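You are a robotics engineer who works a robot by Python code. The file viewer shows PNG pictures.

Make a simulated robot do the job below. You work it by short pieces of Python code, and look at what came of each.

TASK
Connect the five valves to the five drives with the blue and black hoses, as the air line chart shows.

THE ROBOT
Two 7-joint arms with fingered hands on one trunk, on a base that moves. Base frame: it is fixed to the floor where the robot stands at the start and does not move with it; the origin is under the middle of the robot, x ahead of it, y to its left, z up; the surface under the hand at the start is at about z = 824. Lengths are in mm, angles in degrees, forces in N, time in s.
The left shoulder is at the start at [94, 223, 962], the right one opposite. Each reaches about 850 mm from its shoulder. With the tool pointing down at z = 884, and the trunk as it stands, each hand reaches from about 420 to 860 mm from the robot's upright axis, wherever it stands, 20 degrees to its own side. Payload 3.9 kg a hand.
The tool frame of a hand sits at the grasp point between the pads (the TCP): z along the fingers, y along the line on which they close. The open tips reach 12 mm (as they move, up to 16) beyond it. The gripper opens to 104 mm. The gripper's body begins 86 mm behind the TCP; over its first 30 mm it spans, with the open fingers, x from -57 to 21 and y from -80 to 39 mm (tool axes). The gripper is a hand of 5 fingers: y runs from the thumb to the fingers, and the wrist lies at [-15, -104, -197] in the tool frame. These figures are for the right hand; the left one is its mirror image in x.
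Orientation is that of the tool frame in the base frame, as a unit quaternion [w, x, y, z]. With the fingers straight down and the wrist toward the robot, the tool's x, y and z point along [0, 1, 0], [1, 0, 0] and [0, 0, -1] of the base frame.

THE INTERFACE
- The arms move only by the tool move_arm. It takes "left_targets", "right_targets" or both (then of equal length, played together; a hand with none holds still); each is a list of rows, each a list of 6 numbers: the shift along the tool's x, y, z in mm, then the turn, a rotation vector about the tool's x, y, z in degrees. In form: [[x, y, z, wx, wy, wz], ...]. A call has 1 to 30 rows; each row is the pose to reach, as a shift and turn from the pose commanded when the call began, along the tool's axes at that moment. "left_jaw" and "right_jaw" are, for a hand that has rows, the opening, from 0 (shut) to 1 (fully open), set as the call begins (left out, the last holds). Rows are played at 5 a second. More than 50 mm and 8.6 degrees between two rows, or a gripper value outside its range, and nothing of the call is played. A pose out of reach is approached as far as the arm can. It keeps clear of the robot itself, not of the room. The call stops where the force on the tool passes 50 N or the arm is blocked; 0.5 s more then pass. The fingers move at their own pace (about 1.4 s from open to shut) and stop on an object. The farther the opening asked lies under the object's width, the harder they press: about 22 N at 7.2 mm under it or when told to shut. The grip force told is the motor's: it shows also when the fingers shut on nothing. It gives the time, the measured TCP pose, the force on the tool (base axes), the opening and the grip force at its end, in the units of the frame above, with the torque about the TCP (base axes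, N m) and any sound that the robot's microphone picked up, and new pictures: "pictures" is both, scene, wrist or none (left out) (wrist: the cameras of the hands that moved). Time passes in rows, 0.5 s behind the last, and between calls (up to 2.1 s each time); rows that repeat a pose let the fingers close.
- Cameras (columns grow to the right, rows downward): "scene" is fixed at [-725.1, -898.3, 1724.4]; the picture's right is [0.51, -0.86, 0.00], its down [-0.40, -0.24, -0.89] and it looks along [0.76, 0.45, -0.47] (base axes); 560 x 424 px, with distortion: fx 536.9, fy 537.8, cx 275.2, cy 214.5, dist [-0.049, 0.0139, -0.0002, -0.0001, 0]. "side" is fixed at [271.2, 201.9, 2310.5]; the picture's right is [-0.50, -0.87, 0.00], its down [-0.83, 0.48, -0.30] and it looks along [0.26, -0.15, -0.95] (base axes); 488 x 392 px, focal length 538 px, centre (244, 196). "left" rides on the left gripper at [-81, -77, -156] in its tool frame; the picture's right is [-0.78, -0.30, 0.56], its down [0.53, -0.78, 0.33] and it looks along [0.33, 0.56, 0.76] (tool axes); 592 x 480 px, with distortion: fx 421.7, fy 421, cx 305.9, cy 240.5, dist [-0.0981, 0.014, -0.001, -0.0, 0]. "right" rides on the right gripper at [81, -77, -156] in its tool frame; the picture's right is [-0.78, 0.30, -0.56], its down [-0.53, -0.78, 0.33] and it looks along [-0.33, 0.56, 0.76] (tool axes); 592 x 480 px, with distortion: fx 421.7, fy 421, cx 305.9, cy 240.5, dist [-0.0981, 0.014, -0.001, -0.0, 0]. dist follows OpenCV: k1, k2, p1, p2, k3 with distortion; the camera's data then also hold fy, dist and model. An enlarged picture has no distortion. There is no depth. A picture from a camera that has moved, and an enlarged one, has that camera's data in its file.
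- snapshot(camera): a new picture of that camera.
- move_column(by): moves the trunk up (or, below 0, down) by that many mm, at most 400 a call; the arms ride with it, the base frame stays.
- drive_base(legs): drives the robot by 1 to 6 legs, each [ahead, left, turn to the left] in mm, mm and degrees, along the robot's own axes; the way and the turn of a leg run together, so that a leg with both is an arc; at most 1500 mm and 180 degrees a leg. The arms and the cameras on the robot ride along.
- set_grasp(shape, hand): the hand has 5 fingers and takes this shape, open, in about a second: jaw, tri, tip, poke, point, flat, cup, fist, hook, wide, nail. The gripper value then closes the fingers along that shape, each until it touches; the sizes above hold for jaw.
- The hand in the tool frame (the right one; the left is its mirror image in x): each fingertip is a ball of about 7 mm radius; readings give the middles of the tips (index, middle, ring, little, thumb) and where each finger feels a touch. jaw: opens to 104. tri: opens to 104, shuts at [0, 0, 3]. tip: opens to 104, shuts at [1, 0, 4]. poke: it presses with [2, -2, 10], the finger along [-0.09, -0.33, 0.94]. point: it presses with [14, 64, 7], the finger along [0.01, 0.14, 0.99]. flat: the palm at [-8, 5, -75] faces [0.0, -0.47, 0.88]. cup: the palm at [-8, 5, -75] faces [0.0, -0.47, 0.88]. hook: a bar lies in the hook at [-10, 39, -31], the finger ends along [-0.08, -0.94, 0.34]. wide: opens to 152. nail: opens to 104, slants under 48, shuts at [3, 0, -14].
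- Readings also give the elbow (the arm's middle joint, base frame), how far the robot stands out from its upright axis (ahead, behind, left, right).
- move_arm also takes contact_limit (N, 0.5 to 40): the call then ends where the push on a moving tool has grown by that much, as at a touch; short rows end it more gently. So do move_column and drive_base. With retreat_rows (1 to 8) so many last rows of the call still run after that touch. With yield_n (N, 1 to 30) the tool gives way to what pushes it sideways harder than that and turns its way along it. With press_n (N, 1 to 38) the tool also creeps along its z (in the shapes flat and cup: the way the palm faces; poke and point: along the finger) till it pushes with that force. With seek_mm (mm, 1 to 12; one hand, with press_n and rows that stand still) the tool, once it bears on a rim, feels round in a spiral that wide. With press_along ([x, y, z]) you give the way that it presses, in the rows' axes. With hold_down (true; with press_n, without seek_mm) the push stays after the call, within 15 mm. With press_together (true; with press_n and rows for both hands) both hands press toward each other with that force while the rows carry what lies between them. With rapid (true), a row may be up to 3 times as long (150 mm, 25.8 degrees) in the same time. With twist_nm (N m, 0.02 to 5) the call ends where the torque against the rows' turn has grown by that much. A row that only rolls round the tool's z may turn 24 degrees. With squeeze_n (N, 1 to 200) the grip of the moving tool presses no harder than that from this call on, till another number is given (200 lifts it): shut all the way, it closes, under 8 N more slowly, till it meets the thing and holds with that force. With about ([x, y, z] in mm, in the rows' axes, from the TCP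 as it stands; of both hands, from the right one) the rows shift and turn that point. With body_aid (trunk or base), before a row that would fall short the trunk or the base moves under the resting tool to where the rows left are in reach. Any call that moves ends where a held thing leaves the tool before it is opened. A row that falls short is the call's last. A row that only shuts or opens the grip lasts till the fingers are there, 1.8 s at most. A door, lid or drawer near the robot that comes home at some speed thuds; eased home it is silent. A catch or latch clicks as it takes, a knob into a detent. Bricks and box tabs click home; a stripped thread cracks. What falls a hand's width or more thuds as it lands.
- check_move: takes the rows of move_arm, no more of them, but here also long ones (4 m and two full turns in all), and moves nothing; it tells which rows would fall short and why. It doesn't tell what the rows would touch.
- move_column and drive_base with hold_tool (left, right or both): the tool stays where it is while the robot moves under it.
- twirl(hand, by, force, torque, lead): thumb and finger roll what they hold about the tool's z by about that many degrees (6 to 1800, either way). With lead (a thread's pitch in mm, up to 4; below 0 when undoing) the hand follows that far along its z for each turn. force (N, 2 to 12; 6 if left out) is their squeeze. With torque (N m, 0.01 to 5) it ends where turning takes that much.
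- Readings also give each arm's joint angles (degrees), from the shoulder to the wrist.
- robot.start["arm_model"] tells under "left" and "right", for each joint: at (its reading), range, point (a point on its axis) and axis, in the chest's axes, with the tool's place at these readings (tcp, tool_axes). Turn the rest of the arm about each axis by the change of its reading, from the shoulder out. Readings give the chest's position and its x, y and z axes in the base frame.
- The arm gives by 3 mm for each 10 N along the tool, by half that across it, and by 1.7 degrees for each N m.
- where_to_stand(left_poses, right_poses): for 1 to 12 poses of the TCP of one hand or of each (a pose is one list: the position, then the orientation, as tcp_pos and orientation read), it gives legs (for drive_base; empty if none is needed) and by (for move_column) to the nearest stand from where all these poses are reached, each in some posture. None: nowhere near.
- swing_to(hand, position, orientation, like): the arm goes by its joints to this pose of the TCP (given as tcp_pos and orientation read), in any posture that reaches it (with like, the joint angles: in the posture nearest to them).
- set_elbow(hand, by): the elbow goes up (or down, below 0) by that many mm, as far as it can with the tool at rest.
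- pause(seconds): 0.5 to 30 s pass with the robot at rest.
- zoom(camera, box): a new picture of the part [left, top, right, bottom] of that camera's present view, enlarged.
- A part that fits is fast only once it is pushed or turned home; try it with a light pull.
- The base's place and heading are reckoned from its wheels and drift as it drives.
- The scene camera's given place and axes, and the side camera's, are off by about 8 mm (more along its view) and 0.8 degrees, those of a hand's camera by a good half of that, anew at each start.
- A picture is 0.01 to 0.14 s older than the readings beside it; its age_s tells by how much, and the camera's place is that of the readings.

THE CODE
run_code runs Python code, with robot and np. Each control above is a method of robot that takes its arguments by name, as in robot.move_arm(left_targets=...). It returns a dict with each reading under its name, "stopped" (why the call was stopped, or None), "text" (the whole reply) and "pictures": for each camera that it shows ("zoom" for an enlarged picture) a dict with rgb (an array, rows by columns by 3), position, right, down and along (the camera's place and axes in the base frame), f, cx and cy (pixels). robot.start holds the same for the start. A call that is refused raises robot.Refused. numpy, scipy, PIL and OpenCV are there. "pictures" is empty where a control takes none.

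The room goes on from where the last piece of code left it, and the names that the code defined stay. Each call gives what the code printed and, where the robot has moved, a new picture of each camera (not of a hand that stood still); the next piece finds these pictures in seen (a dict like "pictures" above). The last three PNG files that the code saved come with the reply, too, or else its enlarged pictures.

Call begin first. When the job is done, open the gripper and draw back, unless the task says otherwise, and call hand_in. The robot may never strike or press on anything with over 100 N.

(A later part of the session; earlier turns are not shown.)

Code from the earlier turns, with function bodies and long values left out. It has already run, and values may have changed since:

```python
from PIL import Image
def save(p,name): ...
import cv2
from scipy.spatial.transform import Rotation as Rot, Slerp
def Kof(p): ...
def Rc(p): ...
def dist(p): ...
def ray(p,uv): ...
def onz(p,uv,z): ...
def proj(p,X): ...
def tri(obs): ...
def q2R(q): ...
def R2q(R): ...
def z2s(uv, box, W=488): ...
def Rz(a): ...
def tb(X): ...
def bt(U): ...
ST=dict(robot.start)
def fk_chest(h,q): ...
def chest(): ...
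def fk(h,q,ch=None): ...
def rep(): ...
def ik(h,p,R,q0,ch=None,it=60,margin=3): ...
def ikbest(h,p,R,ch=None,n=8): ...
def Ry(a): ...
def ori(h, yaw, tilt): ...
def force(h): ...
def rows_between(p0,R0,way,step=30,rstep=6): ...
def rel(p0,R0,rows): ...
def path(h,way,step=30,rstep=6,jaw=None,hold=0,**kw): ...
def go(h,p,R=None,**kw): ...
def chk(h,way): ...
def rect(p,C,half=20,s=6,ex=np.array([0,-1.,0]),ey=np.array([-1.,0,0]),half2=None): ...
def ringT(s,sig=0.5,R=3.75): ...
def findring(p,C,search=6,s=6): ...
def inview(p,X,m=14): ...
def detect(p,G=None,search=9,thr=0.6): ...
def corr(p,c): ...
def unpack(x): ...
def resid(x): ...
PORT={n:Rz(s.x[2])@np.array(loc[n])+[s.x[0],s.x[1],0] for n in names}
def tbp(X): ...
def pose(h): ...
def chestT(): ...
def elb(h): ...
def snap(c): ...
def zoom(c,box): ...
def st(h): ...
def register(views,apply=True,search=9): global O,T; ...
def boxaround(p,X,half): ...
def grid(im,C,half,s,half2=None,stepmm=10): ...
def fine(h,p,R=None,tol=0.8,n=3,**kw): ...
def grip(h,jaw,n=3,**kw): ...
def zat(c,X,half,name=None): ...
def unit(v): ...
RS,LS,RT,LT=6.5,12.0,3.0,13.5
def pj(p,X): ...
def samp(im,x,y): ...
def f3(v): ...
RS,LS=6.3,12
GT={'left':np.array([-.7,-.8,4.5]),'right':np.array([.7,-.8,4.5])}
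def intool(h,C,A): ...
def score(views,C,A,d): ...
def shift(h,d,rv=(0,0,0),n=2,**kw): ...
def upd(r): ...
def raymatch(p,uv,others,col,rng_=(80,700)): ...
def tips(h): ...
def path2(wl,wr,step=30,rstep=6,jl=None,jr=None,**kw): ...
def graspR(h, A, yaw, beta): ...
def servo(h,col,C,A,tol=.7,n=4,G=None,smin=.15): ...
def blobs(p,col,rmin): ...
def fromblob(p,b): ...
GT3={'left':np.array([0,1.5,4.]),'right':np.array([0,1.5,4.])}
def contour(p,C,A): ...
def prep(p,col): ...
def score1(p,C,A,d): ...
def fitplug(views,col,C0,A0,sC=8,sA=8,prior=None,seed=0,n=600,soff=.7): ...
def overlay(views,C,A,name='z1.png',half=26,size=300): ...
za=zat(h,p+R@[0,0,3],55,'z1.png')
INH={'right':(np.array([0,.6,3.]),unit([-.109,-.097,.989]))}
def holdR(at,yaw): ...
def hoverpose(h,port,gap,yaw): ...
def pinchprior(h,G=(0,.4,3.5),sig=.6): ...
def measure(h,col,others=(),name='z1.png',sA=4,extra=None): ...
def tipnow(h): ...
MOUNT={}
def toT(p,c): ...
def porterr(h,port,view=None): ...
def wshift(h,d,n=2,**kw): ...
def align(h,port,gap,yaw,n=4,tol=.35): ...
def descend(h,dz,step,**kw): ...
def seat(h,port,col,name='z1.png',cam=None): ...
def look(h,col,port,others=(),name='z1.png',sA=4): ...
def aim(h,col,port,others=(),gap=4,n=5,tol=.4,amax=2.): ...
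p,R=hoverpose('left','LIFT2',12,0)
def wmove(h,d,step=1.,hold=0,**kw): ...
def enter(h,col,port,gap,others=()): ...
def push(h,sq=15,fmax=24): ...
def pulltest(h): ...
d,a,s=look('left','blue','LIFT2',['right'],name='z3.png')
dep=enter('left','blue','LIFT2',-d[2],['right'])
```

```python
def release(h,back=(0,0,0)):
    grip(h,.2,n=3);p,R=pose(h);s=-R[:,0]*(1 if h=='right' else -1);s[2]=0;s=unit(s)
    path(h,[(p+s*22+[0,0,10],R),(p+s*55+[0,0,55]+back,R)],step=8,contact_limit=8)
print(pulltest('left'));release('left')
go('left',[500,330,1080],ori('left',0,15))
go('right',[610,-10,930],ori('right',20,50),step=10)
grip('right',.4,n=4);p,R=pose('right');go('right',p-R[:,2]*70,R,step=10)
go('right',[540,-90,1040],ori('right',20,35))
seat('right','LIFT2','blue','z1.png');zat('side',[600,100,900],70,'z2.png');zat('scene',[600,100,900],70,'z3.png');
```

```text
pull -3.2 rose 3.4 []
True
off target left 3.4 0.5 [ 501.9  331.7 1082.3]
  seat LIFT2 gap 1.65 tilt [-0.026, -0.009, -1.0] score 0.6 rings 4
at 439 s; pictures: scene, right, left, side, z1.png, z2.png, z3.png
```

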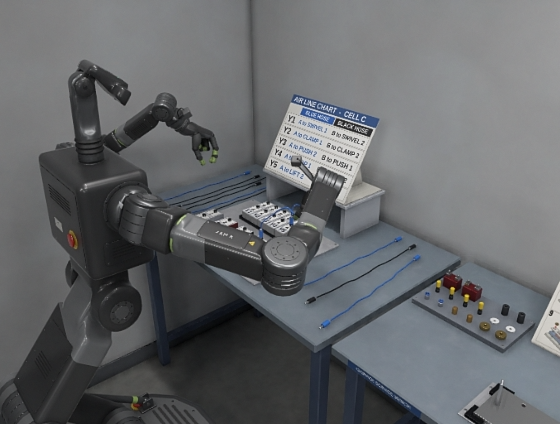

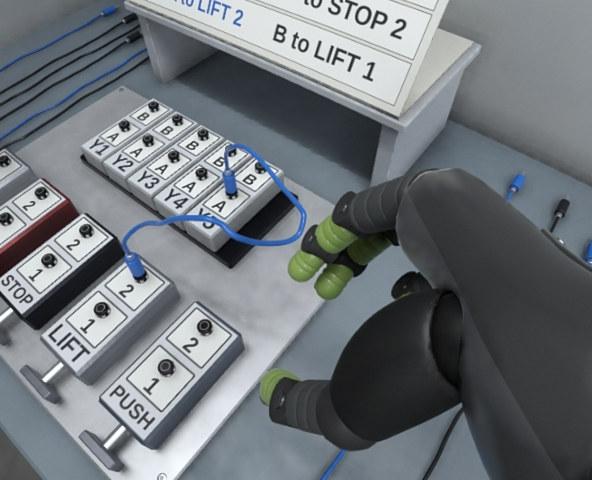

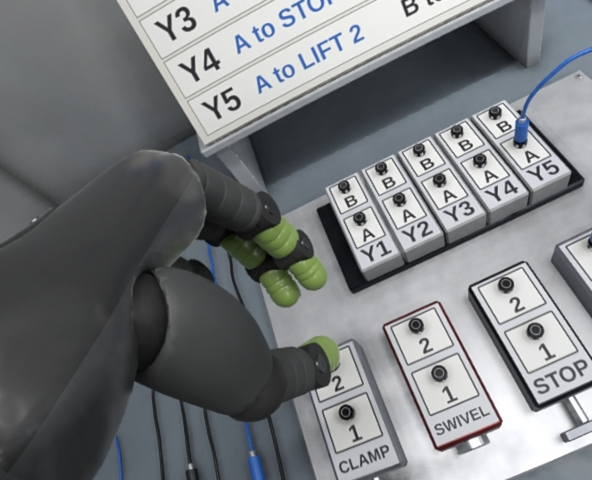

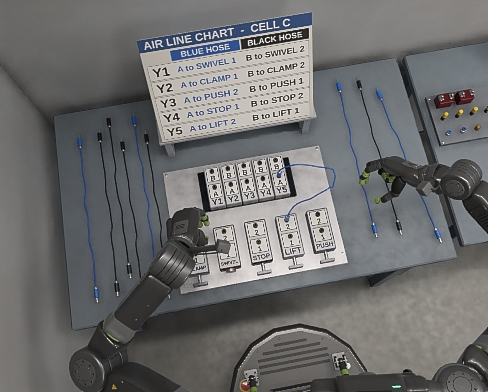

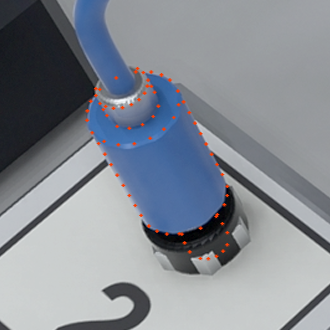

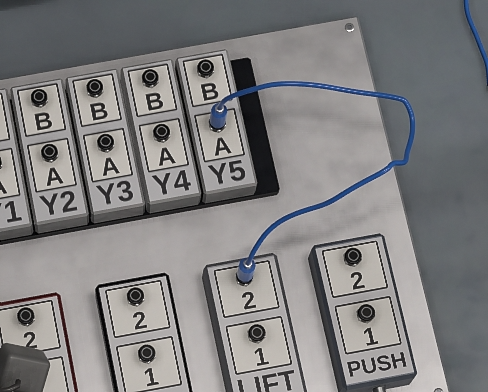

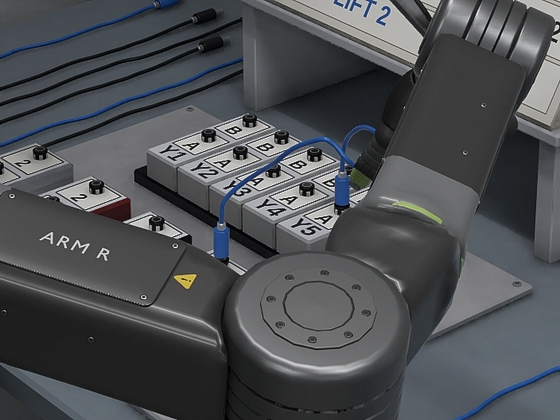

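```python
DONE=['Y5A','LIFT2']
ZT=821.5
def tableprior(C,A): return .01*((C[:,2]-ZT-RS)/.7)**2+.01*(A[:,2]/.05)**2
def seetable(h,col,G,A0=(-1,0,0),sC=6):
    G=np.array([G[0],G[1],ZT+RS]);z=zat(h,G,75);zs=zat('side',G,42);zs['w']=1
    C,A,s=fitplug([z],col,G,A0,sC,10,prior=tableprior)
    print('  table plug',C,f3(A),s);overlay([z,zs],C,A,'z1.png',30,300);return C,A,s
sd=snap('side')
for uv in [(376,229),(398,226),(438,234),(96,293),(117,288),(129,269),(142,297),(156,267),(168,289)]: print(onz(sd,uv,828))
upd(robot.set_grasp(shape='tip',hand='right'))
G=onz(sd,(398,226),828)
go('right',[G[0]+35,G[1]-10,900],ori('right',75,0),jaw=.28);st('right')
C,A,s=seetable('right','black',G)
```

```text
[ 482.1 -137.8  828. ]
[ 479.3 -201.   828. ]
[ 436.6 -305.2  828. ]
[445.7 658.3 828. ]
[448.9 600.2 828. ]
[495.  561.7 828. ]
[412.3 535.8 828. ]
[487.  487.4 828. ]
[421. 463. 828.]
right [ 515.8 -209.5  899.6] F [-0.4 -0.3  0.7] open 30.6 grip 0.1 q [59.8, 62.7, -59.6, 84.2, 108.2, -70.6, -63.4] elb [ 204.5 -387.5 1104.5]
  table plug [ 480.5 -202.4  826.8] [-1.0, -0.004, 0.012] 0.53
at 443 s; pictures: scene, right, side, z1.png
```

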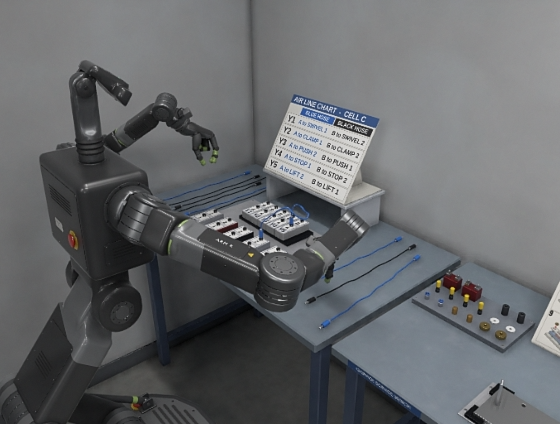

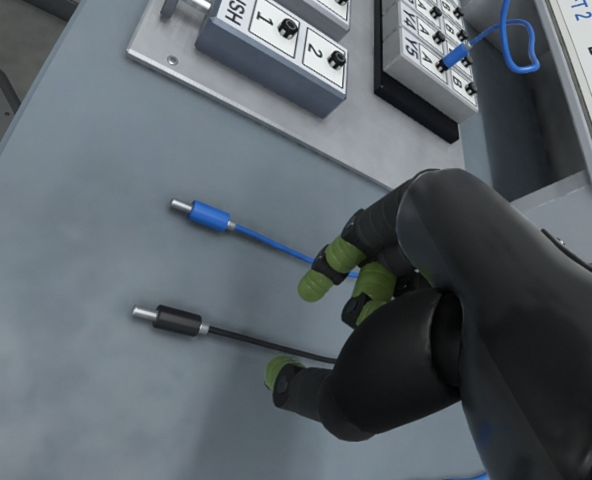

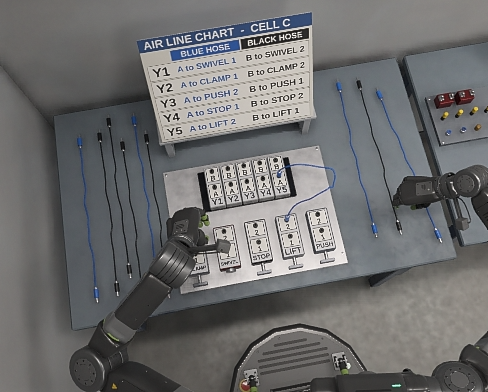

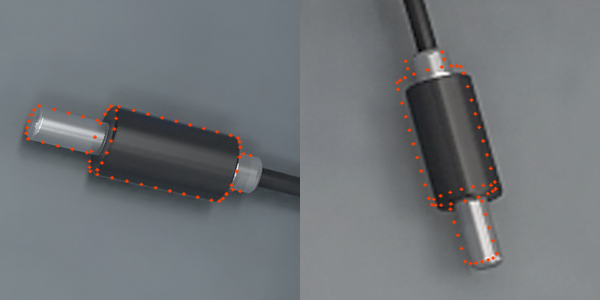

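```python
def pickup(h,C,A,yaw0):
    hd=np.degrees(np.arctan2(A[1],A[0]));yaw=(hd-90-yaw0+90)%180-90+yaw0
    R=ori(h,yaw,0);t=np.array([C[0],C[1],0])-R@[GT[h][0],-1.5,0]
    go(h,t+[0,0,855],R,step=15,jaw=.26);fine(h,t+[0,0,845],R,tol=1,n=2)
    r=wmove(h,[0,0,-19],2,contact_limit=2.5);print('  touch',pose(h)[0],force(h),bool(r['stopped']))
    wmove(h,[0,0,-.8],1)
    grip(h,0,n=7,squeeze_n=5);tips(h)
    wmove(h,[0,0,25],6);tips(h)
    return yaw
yaw=pickup('right',C,A,90)
p,R=pose('right');z=zat('right',p,55);c,a,s=fitplug([z],'black',p+R@[0,-1,4.5],A,2,5);print(intool('right',c,a),s);overlay([z],c,a,'z1.png',28,330);
```

```text
touch [ 481.8 -201.9  832.3] [-0.2  0.   1.4] True
right open 7.3 grip 5.4 [[1.5, 8.7, 3.5], [-7.7, -2.2, -56.8], [-0.4, -13.0, 3.1]] [[0.4, 6.6, 7.1], None, None, None, [-0.3, -7.0, 5.5]]
right open 7.7 grip 5.5 [[1.2, 10.2, 4.0], [-7.7, -2.2, -56.8], [-0.4, -13.0, 3.1]] [[0.8, 4.8, 6.1], None, None, None, [-0.2, -7.1, 5.3]]
(array([0.6, 0.3, 9.7]), array([ 1., -0.,  0.])) 0.38
at 452 s; pictures: scene, right, side, z1.png
```

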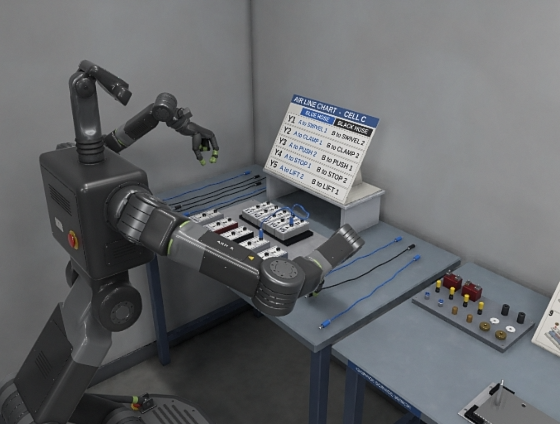

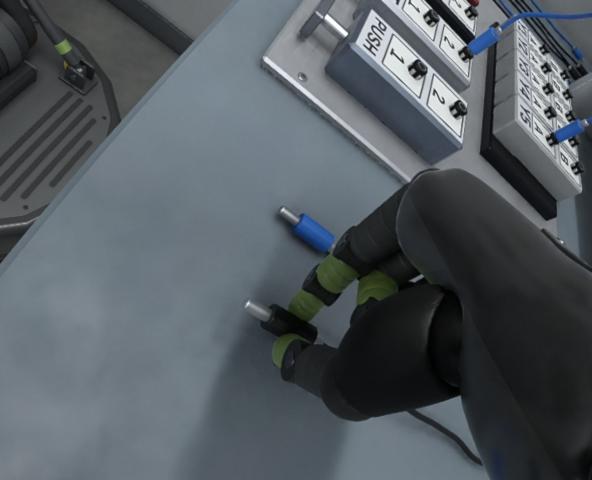

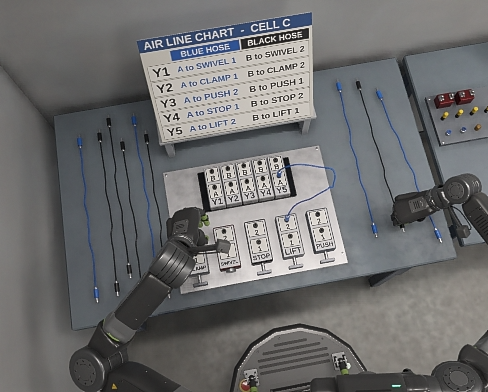

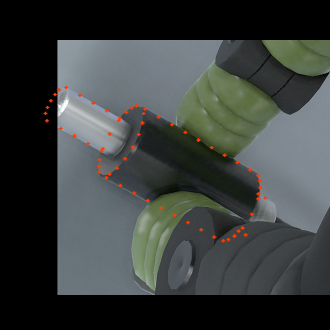

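```python
grip('right',0,n=1,squeeze_n=3)
v0=-202
path('right',[(np.array([520,v0,950.]),ori('right',75,25)),(np.array([590,v0+10,1080.]),ori('right',45,55))],step=22,rstep=5);tips('right')
path('right',[(np.array([600,v0+30,1250.]),ori('right',15,80)),(np.array([570,v0+70,1400.]),ori('right',0,90))],step=20,rstep=5);tips('right')
HANG=np.array([540,235,1470.])
path2([(np.array([530,340,1020.]),ori('left',0,18))],[(HANG,ori('right',0,90))],step=20,jl=.3);tips('right')
upd(robot.pause(seconds=3));tips('right');st('right')
def findhang(h,col,G,sC=12,side=True,name='z1.png',half=110):
    z=zat(h,G,half);best=None
    for sd_ in range(2):
        r=fitplug([z],col,G,[0,0,-1],sC,7,seed=sd_,n=900)
        if best is None or r[2]>best[2]:best=r
    C,A,s=best
    vs=[zat(h,C,65)]+([zat('side',C,42)] if side else [])
    C2,A,s=fitplug(vs,col,C,A,2.5,5,soff=1.2)
    print('  hang',C,'->',C2,f3(A),[v['sc'] for v in vs]);overlay(vs,C2,A,name,30,300);return C2,A,vs[0]['sc'],np.linalg.norm(C2-C)
C,A,s,mv=findhang('left','black',pose('right')[0]+[0,4,-459]);tips('right')
```

```text
off target right 21.2 6.0 [ 577.4 -192.8 1063. ]
right open 6.2 grip 3.3 [[0.3, 9.7, 4.9], [-8.5, -4.4, -53.3], [0.5, -11.5, 1.9]] [[0.9, 4.6, 5.4], None, None, None, [1.3, -6.9, 6.3]]
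right open 6.2 grip 3.0 [[0.3, 9.7, 4.9], [-8.5, -4.4, -53.3], [0.5, -11.5, 1.9]] [[0.6, 4.7, 5.5], None, None, None, [1.4, -7.5, 6.2]]
right open 6.2 grip 3.4 [[0.3, 9.7, 4.9], [-8.5, -4.4, -53.3], [0.5, -11.5, 1.9]] [[1.1, 5.0, 6.3], None, None, None, [0.4, -6.7, 6.1]]
right open 6.1 grip 3.1 [[0.3, 9.7, 4.9], [-8.5, -4.4, -53.3], [0.5, -12.2, 3.0]] [[0.8, 5.6, 6.2], None, None, None, [0.7, -7.0, 6.0]]
right [ 538.6  232.  1473.1] F [0.5 0.4 0.4] open 6.1 grip 3.1 q [120.1, 24.3, -77.8, 87.4, 76.6, -29.3, 126.5] elb [ 328.4 -220.  1334. ]
  hang [ 541.5  244.7 1012.5] -> [ 539.9  245.4 1015.6] [-0.012, 0.034, -0.999] [0.55, 0.4]
right open 6.1 grip 3.1 [[0.3, 9.7, 4.9], [-8.5, -4.4, -53.3], [0.5, -12.2, 3.0]] [[0.8, 5.6, 6.2], None, None, None, [0.7, -7.0, 6.0]]
at 470 s; pictures: scene, right, left, side, z1.png
```

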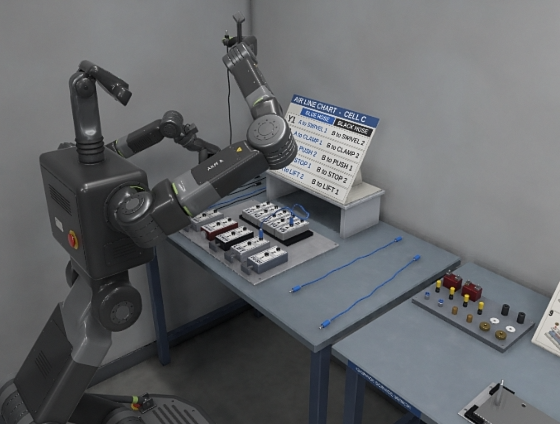

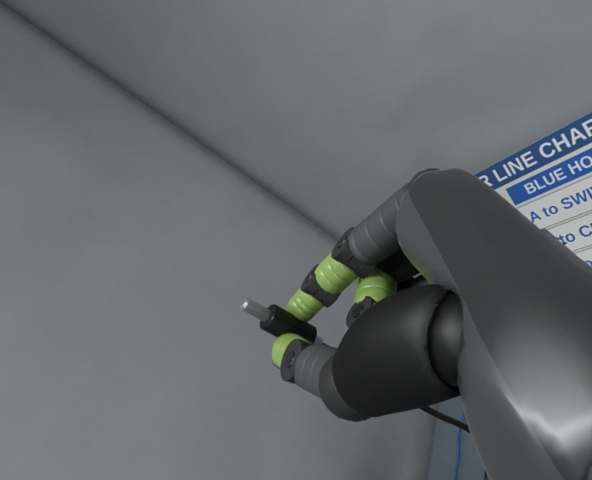

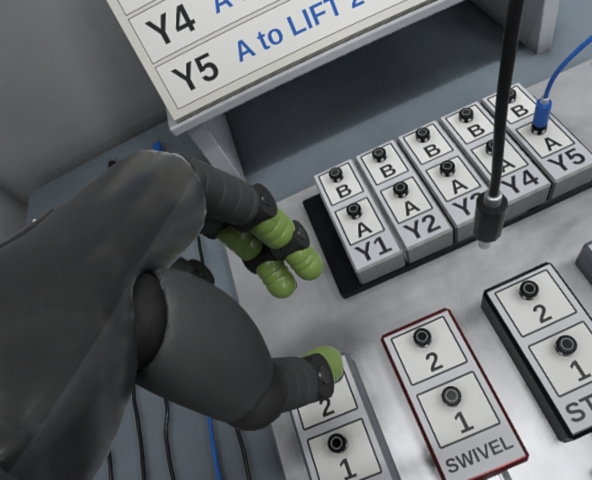

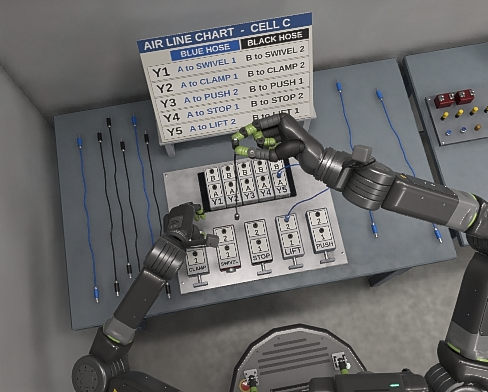

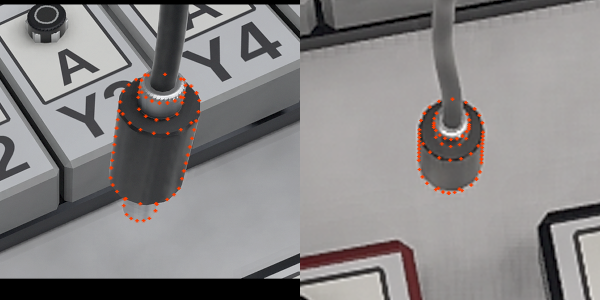

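```python
def takehang(h,col,C,A,yaw=0,beta=17,name='z1.png'):
    R=graspR(h,A,yaw,beta);tgt=C-R@GT3[h];side=unit(np.cross(A,R[:,1]));side*=np.sign(side@R[:,0])*(-1 if h=='right' else 1)
    path(h,[(tgt+side*35,R)],step=20,jaw=0.3);go(h,tgt,R,step=8)
    C,A,z,ok=servo(h,col,C,A,G=GT3[h],tol=1.2,smin=.2)
    im=[overlay([z],C,A,None,30,300)]
    if ok:
        grip(h,0,n=7,squeeze_n=7);grip(h,0,n=14,squeeze_n=13);tips(h);grip(h,0,n=1,squeeze_n=7)
        INH[h]=(np.array([0,.8,3.]),unit([.17*(1 if h=='left' else -1),-.08,1]))
        c,a,s,vs=measure(h,col,name=None,sA=6);im.append(overlay(vs,c,a,None,30,300))
        ok=sum(t is not None for t in (ST[h+'_touch'] or []))>=3
    Image.fromarray(np.hstack(im)).save(name);return ok
ok=takehang('left','black',C,A);print(ok);tips('right')
```

```text
servo [-0.2  2.   5.8] [0.261, 0.001, 0.965] 0.3
left open 3.4 grip 9.2 [[-8.8, 6.4, 3.4], [9.5, 2.1, 2.0], [0.3, -8.0, 2.5]] [[-7.9, 6.5, 3.7], [4.9, 1.9, 3.7], None, None, [-1.0, -3.4, 2.0]]
  in hand [-1.   1.2  1.7] [0.323, -0.298, 0.898] tip [ 7.3 -6.4 24.6] [0.14]
True
right open 5.5 grip 3.4 [[0.3, 9.7, 4.9], [-8.5, -4.4, -53.3], [0.7, -12.0, 3.2]] [[0.3, 5.4, 6.1], None, None, None, [0.8, -6.2, 6.5]]
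at 479 s; pictures: scene, left, side, z1.png
```

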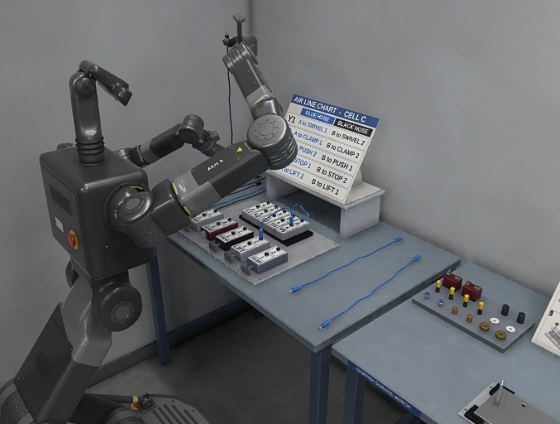

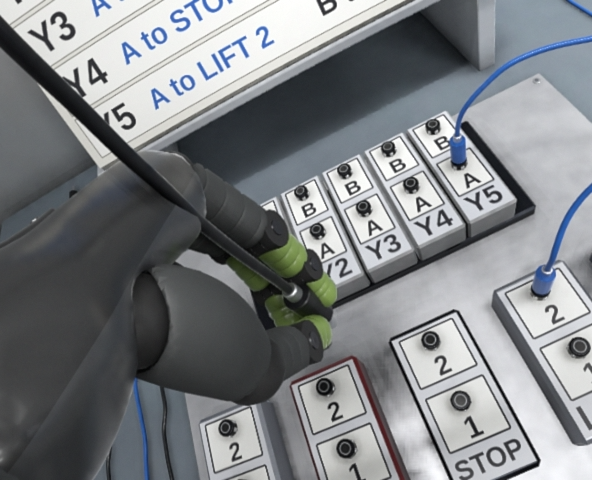

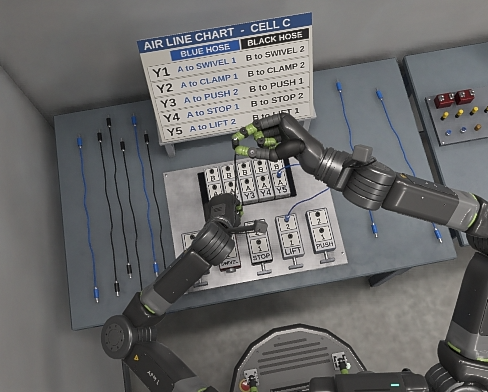

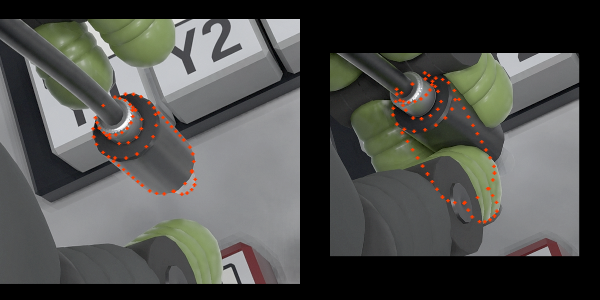

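```python
p,R=pose('left');zk=zat('left',p+R@[0,0,6],60)
Image.fromarray((255*(zk['rgb']/255.)**.7).astype(np.uint8)).save('z1.png');tips('left');tips('right')
```

```text
left open 2.4 grip 5.9 [[-10.3, 7.3, 5.3], [9.5, 2.1, 2.0], [-0.4, -8.7, 3.1]] [[-8.7, 6.4, 3.8], [4.0, 1.8, 5.6], None, None, [-2.1, -2.7, 3.4]]
right open 5.5 grip 3.4 [[0.3, 9.7, 4.9], [-8.5, -4.4, -53.3], [0.7, -12.0, 3.2]] [[0.3, 5.4, 6.1], None, None, None, [0.8, -6.2, 6.5]]
at 479 s; pictures: z1.png
```

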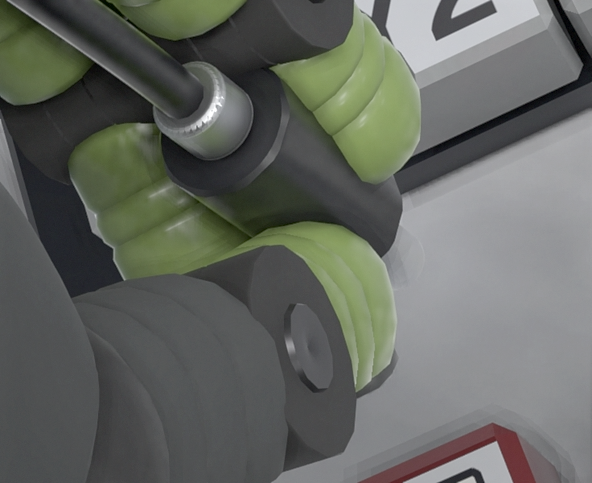

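```python
def asym(h):
    f=ST[h+'_fingertips'];return f[0][1]-f[1][1]
def ntouch(h): return sum(t is not None for t in (ST[h+'_touch'] or []))
def regrip(h,dx=None):
    s=1 if h=='right' else -1
    if dx is None: dx=s*np.clip(.33*asym(h),-2.5,2.5)
    grip(h,.2,n=3);shift(h,[dx,0,0],n=4);grip(h,0,n=6,squeeze_n=7);print('  regrip',round(dx,1));tips(h)
regrip('left')
if abs(asym('left'))>2.2: regrip('left')
p,R=pose('left');zk=zat('left',p+R@[0,0,6],60)
Image.fromarray((255*(zk['rgb']/255.)**.7).astype(np.uint8)).save('z1.png');tips('right')
```

```text
regrip -1.7
left open 4.6 grip 7.2 [[-8.0, 6.7, 4.0], [8.5, 8.3, 4.5], [0.1, -10.7, 3.7]] [[-4.5, 4.1, 2.7], [6.1, 4.1, 4.1], None, None, [-1.4, -4.2, 3.0]]
right open 5.5 grip 2.6 [[0.3, 9.7, 4.9], [-8.5, -4.4, -53.3], [0.7, -12.0, 3.2]] [[1.0, 5.4, 6.2], None, None, None, [0.5, -6.8, 6.8]]
at 484 s; pictures: scene, side, z1.png
```

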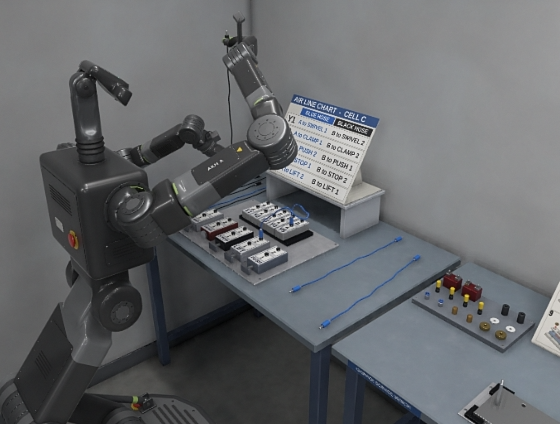

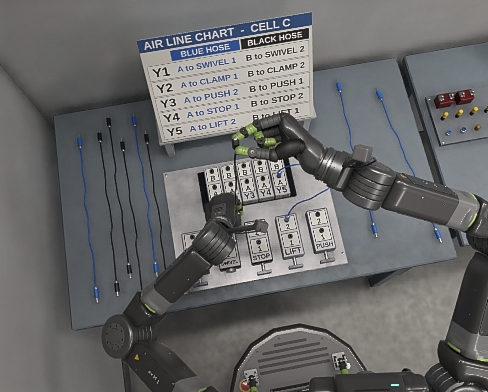

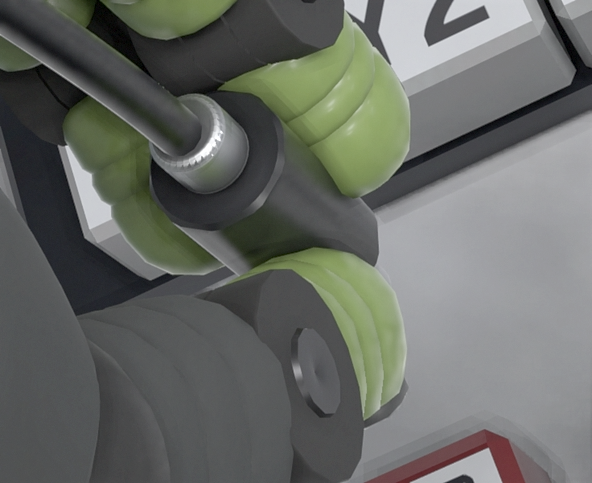

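```python
def polytool(z,poly,ref):
    p,R=z['tool'];out=[]
    for uv in poly:
        o,d=ray(z,uv);t=((p+R@np.array(ref)-o)@z['along'])/(d@z['along']);out.append(R.T@(o+t*d-p))
    return np.array(out)
THUMB={'left':polytool(zk,[(-100,300),(80,316),(200,295),(240,274),(275,256),(325,246),(365,255),(396,289),(409,350),(409,400),(365,583),(-100,583)],[0,-14,0]),
       'right':polytool(za,[(700,340),(500,338),(420,315),(340,290),(300,268),(250,260),(205,275),(175,310),(165,380),(168,425),(210,583),(700,583)],[0,-14,0])}
def addmask(z,h):
    p,R=z['tool'];off=z['position']-(p+R@MOUNT[h][0])
    x,y=pj(z,p+off+THUMB[h]@R.T);m=np.zeros(z['rgb'].shape[:2],np.uint8);cv2.fillPoly(m,[np.stack([x,y],1).round().astype(np.int32)],1)
    z['mask']=cv2.dilate(m,np.ones((7,7))).astype(np.float32);z.pop('prepped',None);return z
_fit=fitplug
HOLD={'left':False,'right':False}
def fitplug(views,col,C0,A0,*a,**k):
    for z in views:
        if z['cam'] in HOLD and HOLD[z['cam']] and 'mask' not in z and np.linalg.norm(z['tool'][0]-C0)<20: addmask(z,z['cam'])
    return _fit(views,col,C0,A0,*a,**k)
HOLD['left']=True
p,R=zk['tool'];c,a,s=fitplug([zk],'black',p+R@[0,.5,3],R@[.2,-.08,1],2,6,prior=pinchprior('left'));INH['left']=intool('left',c,a);print(INH['left'][0],f3(INH['left'][1]),s)
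overlay([zk],c,a,'z2.png',26,300)
def ori2(h,yaw,tilt,pitch): return Rz(yaw)@Ry(-pitch)@ori(h,0,tilt)
wl=[(np.array([525,280,1190.]),ori2('left',0,5,10)),(np.array([520,290,1370.]),ori2('left',0,0,25))]
wr=[(np.array([530,60,1400.]),ori('right',0,90)),(np.array([520,70,1210.]),ori('right',0,95))]
print(chk('left',wl)[:150],chk('right',wr)[:150])
path2(wl,wr,step=18);tips('left');tips('right');zat('scene',[520,180,1280],80,'z1.png');
```

```text
[-0.8  0.8  0.8] [0.24, -0.145, 0.96] 0.24
every row is in reach
left fingertips at the last pose, as now bent (base frame): [[592.0, 88.0, 1369.0], [598.0, 104.0, 1369.0], [564.0, 133.0, 1426. every row is in reach
right fingertips at the last pose, as now bent (base frame): [[527.0, -108.0, 1210.0], [494.0, -157.0, 1196.0], [490.0, -162.0, 
left open 4.5 grip 6.9 [[-8.2, 5.7, 3.7], [8.5, 8.3, 4.5], [0.7, -10.6, 3.3]] [[-4.8, 3.8, 3.2], [6.3, 3.6, 3.8], None, None, [-0.7, -4.5, 3.3]]
right open 5.5 grip 3.4 [[1.2, 8.8, 5.0], [-8.5, -4.4, -53.3], [0.7, -12.0, 3.2]] [[-0.2, 4.6, 5.6], None, None, None, [0.3, -6.3, 6.1]]
at 489 s; pictures: scene, right, left, side, z2.png, z1.png
```

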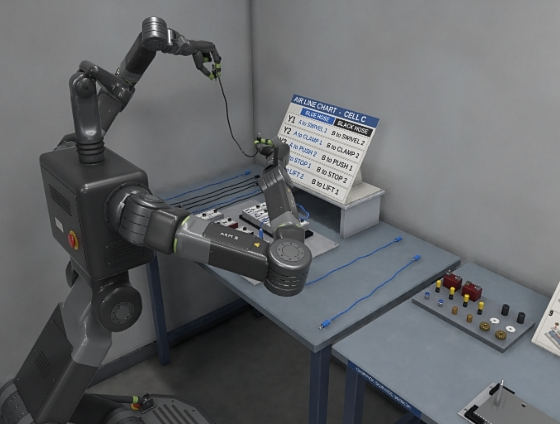

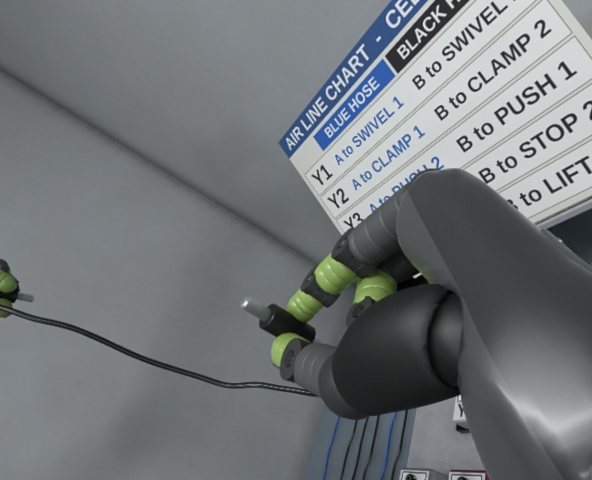

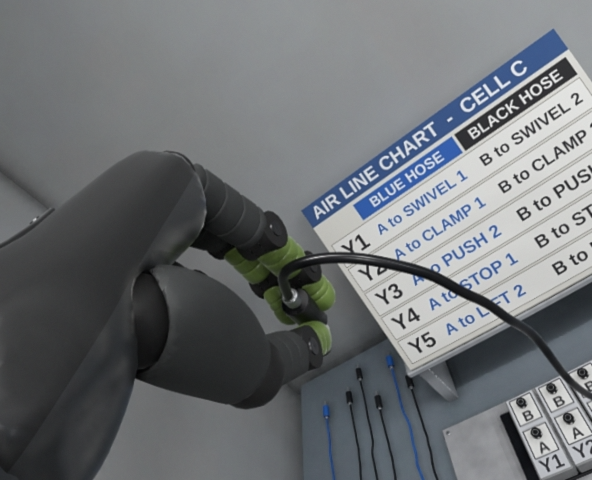

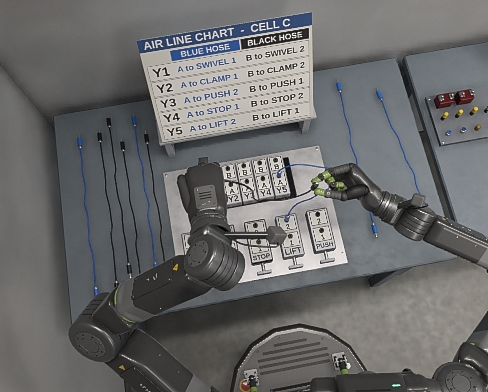

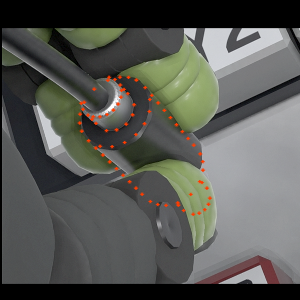

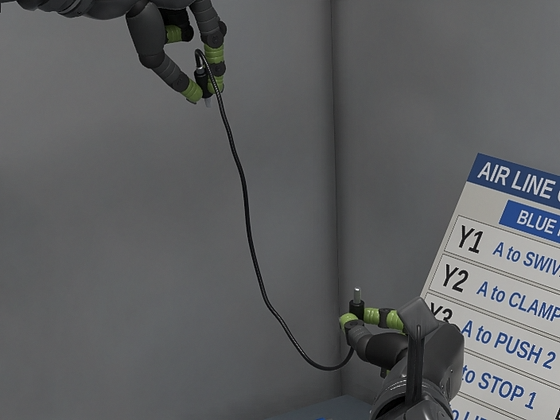

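```python
grip('right',.35,n=3,squeeze_n=7)
p,R=pose('right');go('right',p+[0,-50,0],R,step=20)
upd(robot.set_grasp(shape='tri',hand='right'))
go('right',[520,100,1000],ori('right',0,17),jaw=.3)
upd(robot.pause(seconds=6));tips('left')
C,A,s,mv=findhang('right','black',[520,205,985],sC=20,half=150)
```

```text
off target right 3.3 0.5 [521.5 102.9 999.5]
left open 4.3 grip 7.0 [[-9.0, 6.3, 4.4], [8.0, 7.3, 3.7], [0.9, -11.1, 3.3]] [[-5.9, 4.3, 3.5], [5.1, 3.9, 5.6], None, None, [-0.1, -5.9, 3.5]]
  hang [ 573.7  224.7 1041.8] -> [ 578.9  220.9 1043.1] [-0.466, -0.02, -0.884] [-0.2, 0.23]
at 504 s; pictures: scene, right, side, z1.png
```

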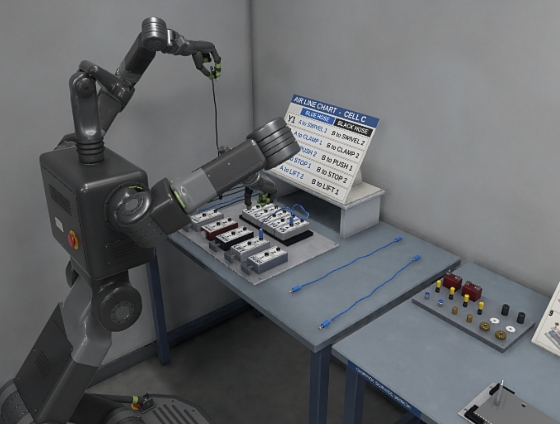

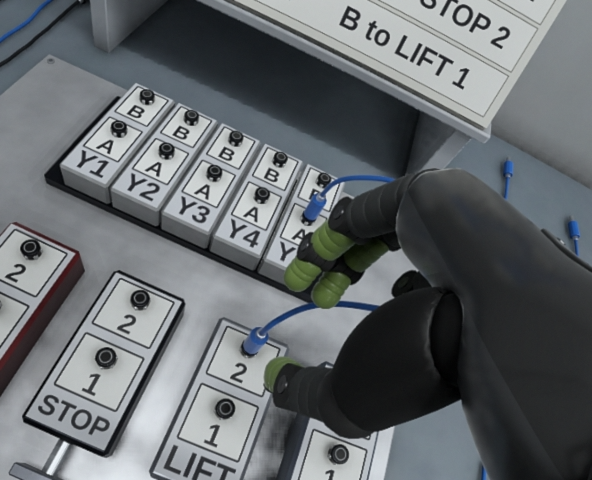

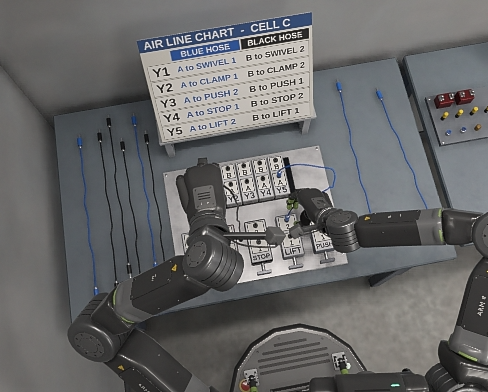

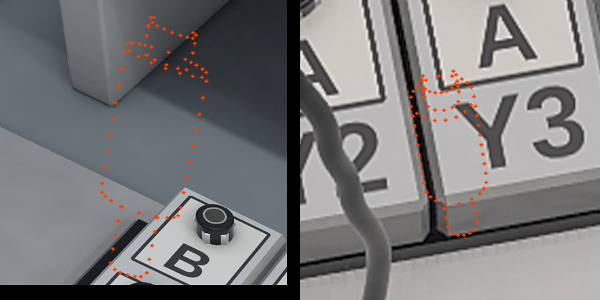

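```python
a=snap('left');save(a,'z1.png');z2=zat('side',[500,250,1020],50,'z2.png');z3=zat('scene',[500,250,1020],60,'z3.png');st('right')
```

```text
right [521.7 103.2 999.6] F [ 0.3  0.3 -0.3] open 29.5 grip 0.0 q [122.5, 24.1, -125.9, 113.3, 62.5, -44.7, 110.6] elb [ 327.6 -222.2 1328.9]
at 504 s; pictures: z1.png, z2.png, z3.png
```

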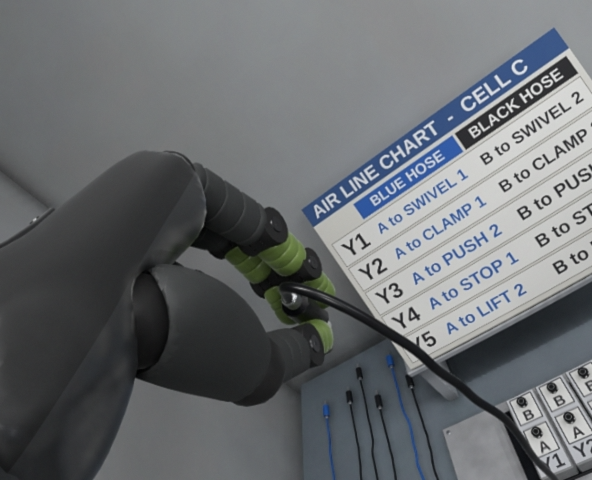

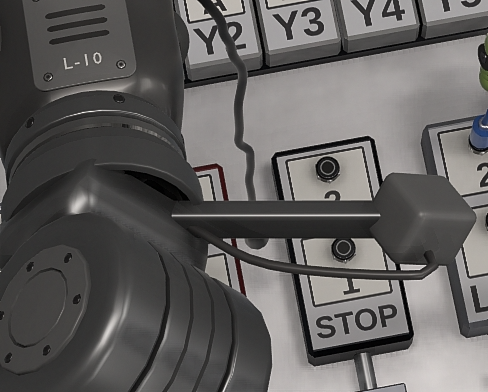

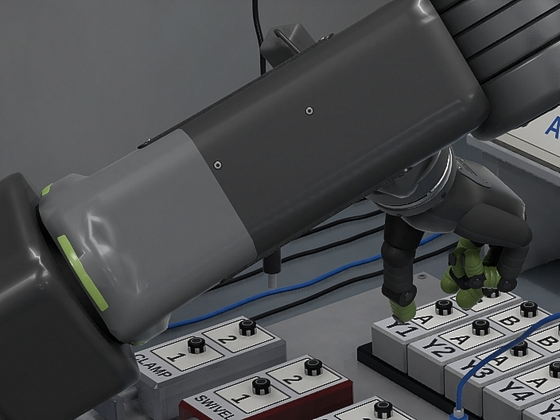

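```python
G,e=tri([(z2,(257,236)),(z3,(272,260))]);print(G,e,G-pose('left')[0])
go('right',G+[0,-90,10],ori('right',0,17),jaw=.3)
C,A,s,mv=findhang('right','black',G,sC=5,side=False,name='z2.png')
def takehang(h,col,C,A,yaw=0,beta=17,name='z1.png'):
    HOLD[h]=False
    R=graspR(h,A,yaw,beta);G=GT3[h]+(np.array([-.5*(1 if h=='right' else -1),.5,1.2]) if col=='black' else 0);tgt=C-R@GT3[h];side=unit(np.cross(A,R[:,1]));side*=np.sign(side@R[:,0])*(-1 if h=='right' else 1)
    path(h,[(tgt+side*35,R)],step=20,jaw=0.3);go(h,tgt,R,step=8)
    C,A,z,ok=servo(h,col,C,A,G=G,tol=.8,smin=.2,n=5)
    im=[overlay([z],C,A,None,30,300)]
    if ok:
        grip(h,0,n=7,squeeze_n=7);tips(h)
        for i in range(3):
            if abs(asym(h))>2.3 or ntouch(h)<3: regrip(h)
        HOLD[h]=True
        INH[h]=(np.array([0,.8,3.]),unit([.2*(1 if h=='left' else -1),-.1,1]))
        c,a,s,vs=measure(h,col,name=None,sA=6);im.append(overlay(vs,c,a,None,30,300))
        ok=ntouch(h)>=3
    Image.fromarray(np.hstack(im)).save(name);return ok
if s>.25: print(takehang('right','black',C,A));tips('left')
```

```text
[486.8 246.  986.4] [0.77, 0.77] [ -33.1  -46.5 -382.8]
off target right 3.2 0.6 [487.8 153.5 994.8]
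  hang [491.4 248.5 984.7] -> [491.5 248.6 984.4] [-0.076, -0.031, -0.997] [0.58]
off target right 3.5 0.4 [487.5 213.6 991.3]
  servo [-1.6 -0.4  3.4] [-0.266, -0.004, 0.964] 0.31
  servo [-0.8  2.1  5.6] [-0.325, -0.021, 0.945] 0.26
right open 1.0 grip 6.6 [[8.6, 9.1, 5.1], [-9.1, 6.8, 4.0], [-0.5, -10.0, 3.1]] [[6.4, 6.1, 4.2], [-5.0, 4.0, 7.3], None, None, [0.0, -3.4, 3.2]]
  in hand [0.8 0.8 2.9] [-0.207, -0.124, 0.97] tip [-4.5 -2.4 27.6] [0.21]
True
left open 3.9 grip 6.8 [[-9.0, 6.3, 4.4], [9.4, 7.9, 3.4], [-0.1, -10.2, 3.2]] [[-6.4, 4.2, 3.5], [6.6, 4.0, 4.8], None, None, [0.3, -4.3, 3.2]]
at 512 s; pictures: scene, right, side, z2.png, z1.png
```

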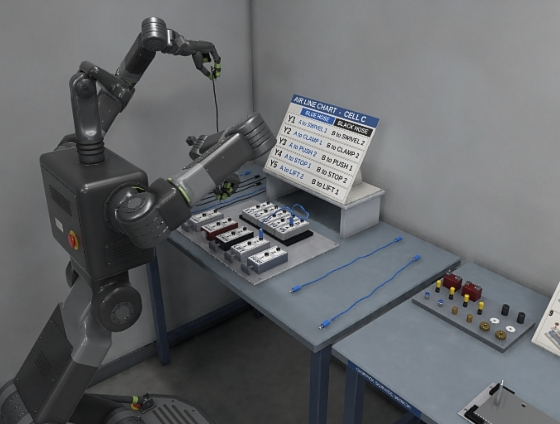

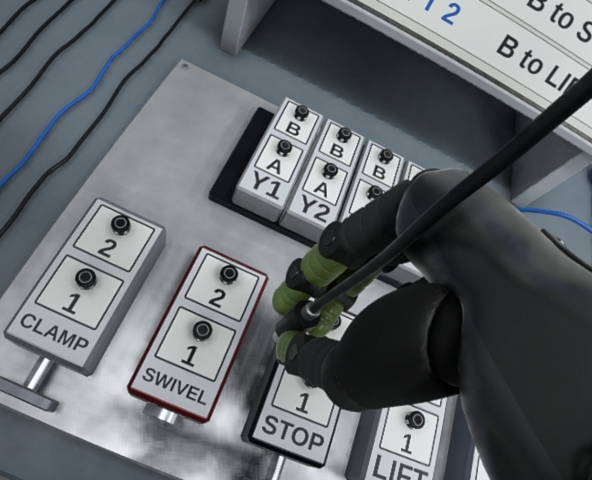

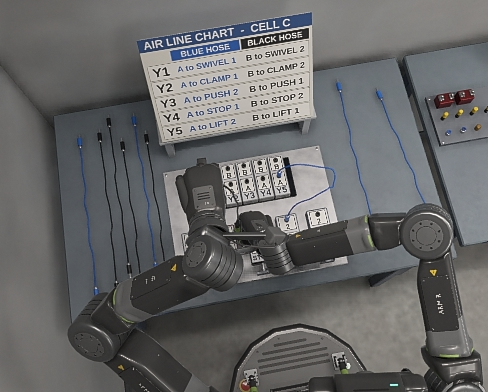

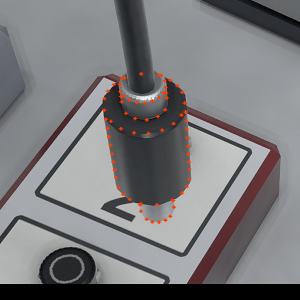

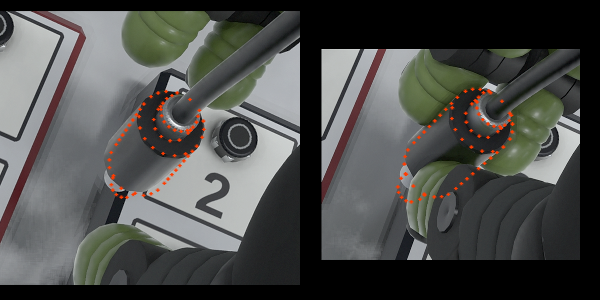

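```python
sd=snap('side');a=snap('right')
z1=zoom('side',[290,95,340,135]);z2=zoom('scene',[320,185,380,230]);Image.fromarray(np.hstack([z1['rgb'][:390],z2['rgb'][:390]])).save('z1.png')
def prep(p,col):
    if p.get('prepped')==col:return
    im=cv2.GaussianBlur(p['rgb'].astype(np.float32),(0,0),.7);r,g,b=im[...,0],im[...,1],im[...,2]
    G=((g-b)/(g+b+10)>.12).astype(np.float32)
    if col=='blue': L=np.clip(((b-r)/(b+r+20)-.11)/.13,0,1)
    else:
        w=np.percentile(im.max(2),97);w=np.clip(w,130,200)
        L=np.clip((.72*w-im.max(2))/(.42*w),0,1)*(1-np.clip(((b-r)/(b+r+40)-.05)/.05,0,1))*(1-np.clip(((g-b)/(g+b+20)-.06)/.08,0,1))
        G=((g-b)/(g+b+20)>.16).astype(np.float32)
    p['L']=L;p['G']=G;p['I']=np.sqrt(im);p['prepped']=col
    if p.get('mask') is not None: p['G']=np.maximum(G,p['mask'])
im=[]
zk.pop('prepped');p,R=zk['tool'];g=p+R@[0,.5,3.5]
c,a_,s=_fit([zk],'black',p+R@[0,.5,3],R@[.2,-.08,1],2,6,prior=lambda C,A:.01*(((C-g)-((C-g)*A).sum(1,keepdims=True)*A)**2).sum(1)/.36);print(R.T@(c-p),f3(R.T@a_),s);im.append(overlay([zk],c,a_,None,24,330))
c,a_,s,vs=measure('right','black',name=None,sA=6);im.append(overlay(vs,c,a_,None,24,330));prep(vs[0],'black')
im.append(cv2.resize(np.repeat((vs[0]['L']*255).astype(np.uint8)[...,None],3,2),(400,330)))
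Image.fromarray(np.hstack(im)).save('z2.png')
```

```text
[-0.7  0.9  1. ] [0.234, -0.141, 0.962] 0.34
  in hand [0.5 0.8 2.4] [-0.244, -0.12, 0.962] tip [-5.7 -2.3 27. ] [0.3]
at 512 s; pictures: z1.png, z2.png
```

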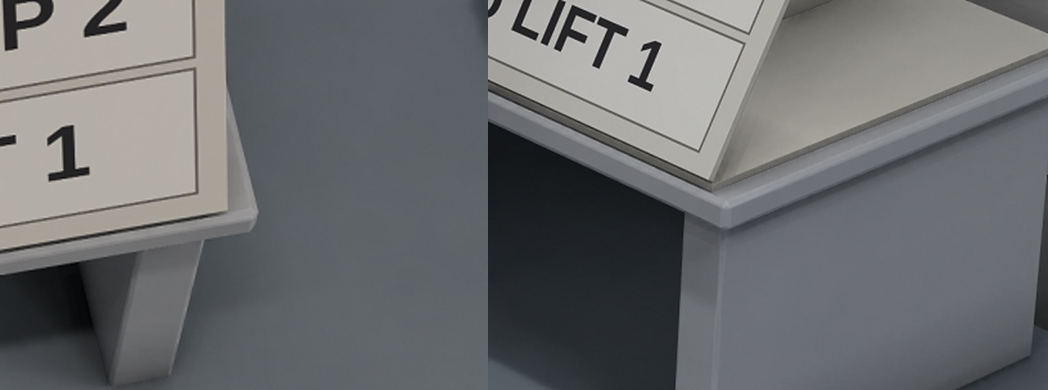

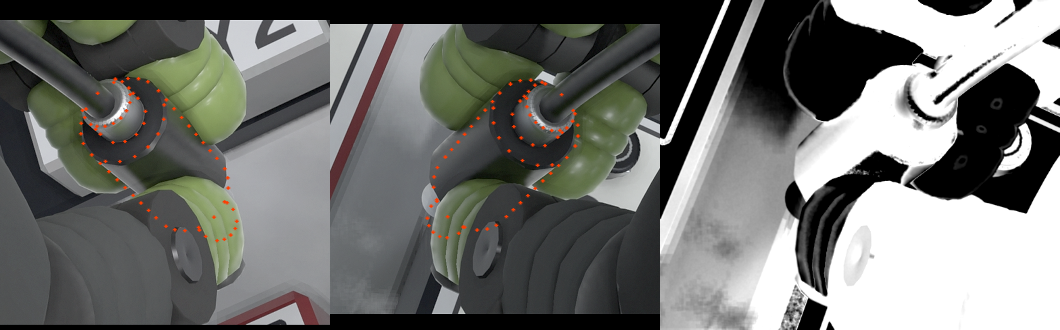

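```python
print('shelf',*tri([(z1,(255,212)),(z2,(237,205))]),'chart',*tri([(z1,(227,209)),(z2,(225,181))]))
print('top',*tri([(sd,(312,12)),(snap('scene'),(379,119))]))
SPH=np.array([[12,35,-92,16],[-45,30,-88,16],[-25,35,-50,11],[-42,30,-55,11],[9,38,-40,11],[-9,38,-40,11],[-15,10,-125,32],[-15,-104,-197,55],[81,-77,-156,25],[0,-50,-55,15]],float)
def spheres(h,p,R):
    S=SPH[:,:3]*([1,1,1] if h=='right' else [-1,1,1]);return p+S@R.T,SPH[:,3]
def chartclear(h,p,R):
    S,r=spheres(h,p,R);n=unit([-250,0,150.])
    d1=(S-[812,0,950])@n;d2=np.hypot(S[:,0]-803,np.maximum(0,np.abs(S[:,2]-938)-8))
    return (np.where(S[:,2]>950,np.minimum(d1,d2),d2)-r).min()
for yaw in(0,-20,-30,-40,-50):
    p,R=hoverpose('left','Y5B',-14,yaw);print(yaw,round(chartclear('left',p,R)),chk('left',[(p+[0,0,60],R),(p,R)])[:90].split('\n')[0])
Image.new('RGB',(8,8)).save('n.png')
```

```text
shelf [797.9 -20.6 949.4] [0.34, 0.34] chart [798.7 -12.4 955.1] [0.66, 0.66]
top [ 946.1  -10.5 1215.4] [1.41, 1.41]
0 40 left hand would fall short: row 2 (row 2: the arm would meet the other arm; short by 20.0 
-20 32 every row is in reach
-30 25 every row is in reach
-40 19 every row is in reach
-50 15 left hand would fall short: row 2 (row 2: the arm is stretched; short by 60.0 mm and 0.0 d
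at 512 s; pictures: scene, side, n.png
```

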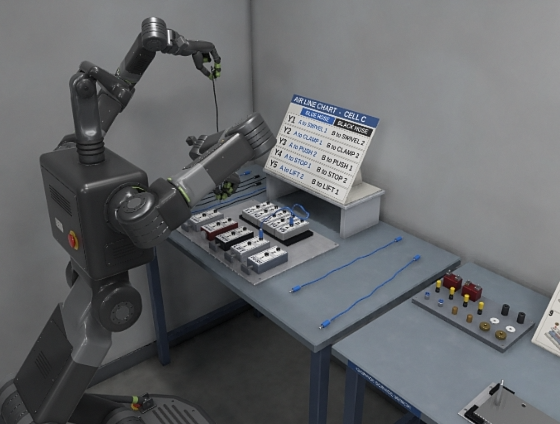

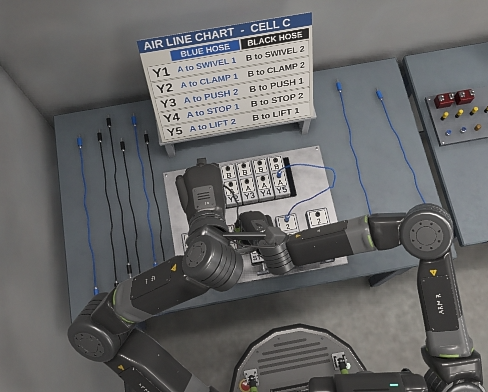

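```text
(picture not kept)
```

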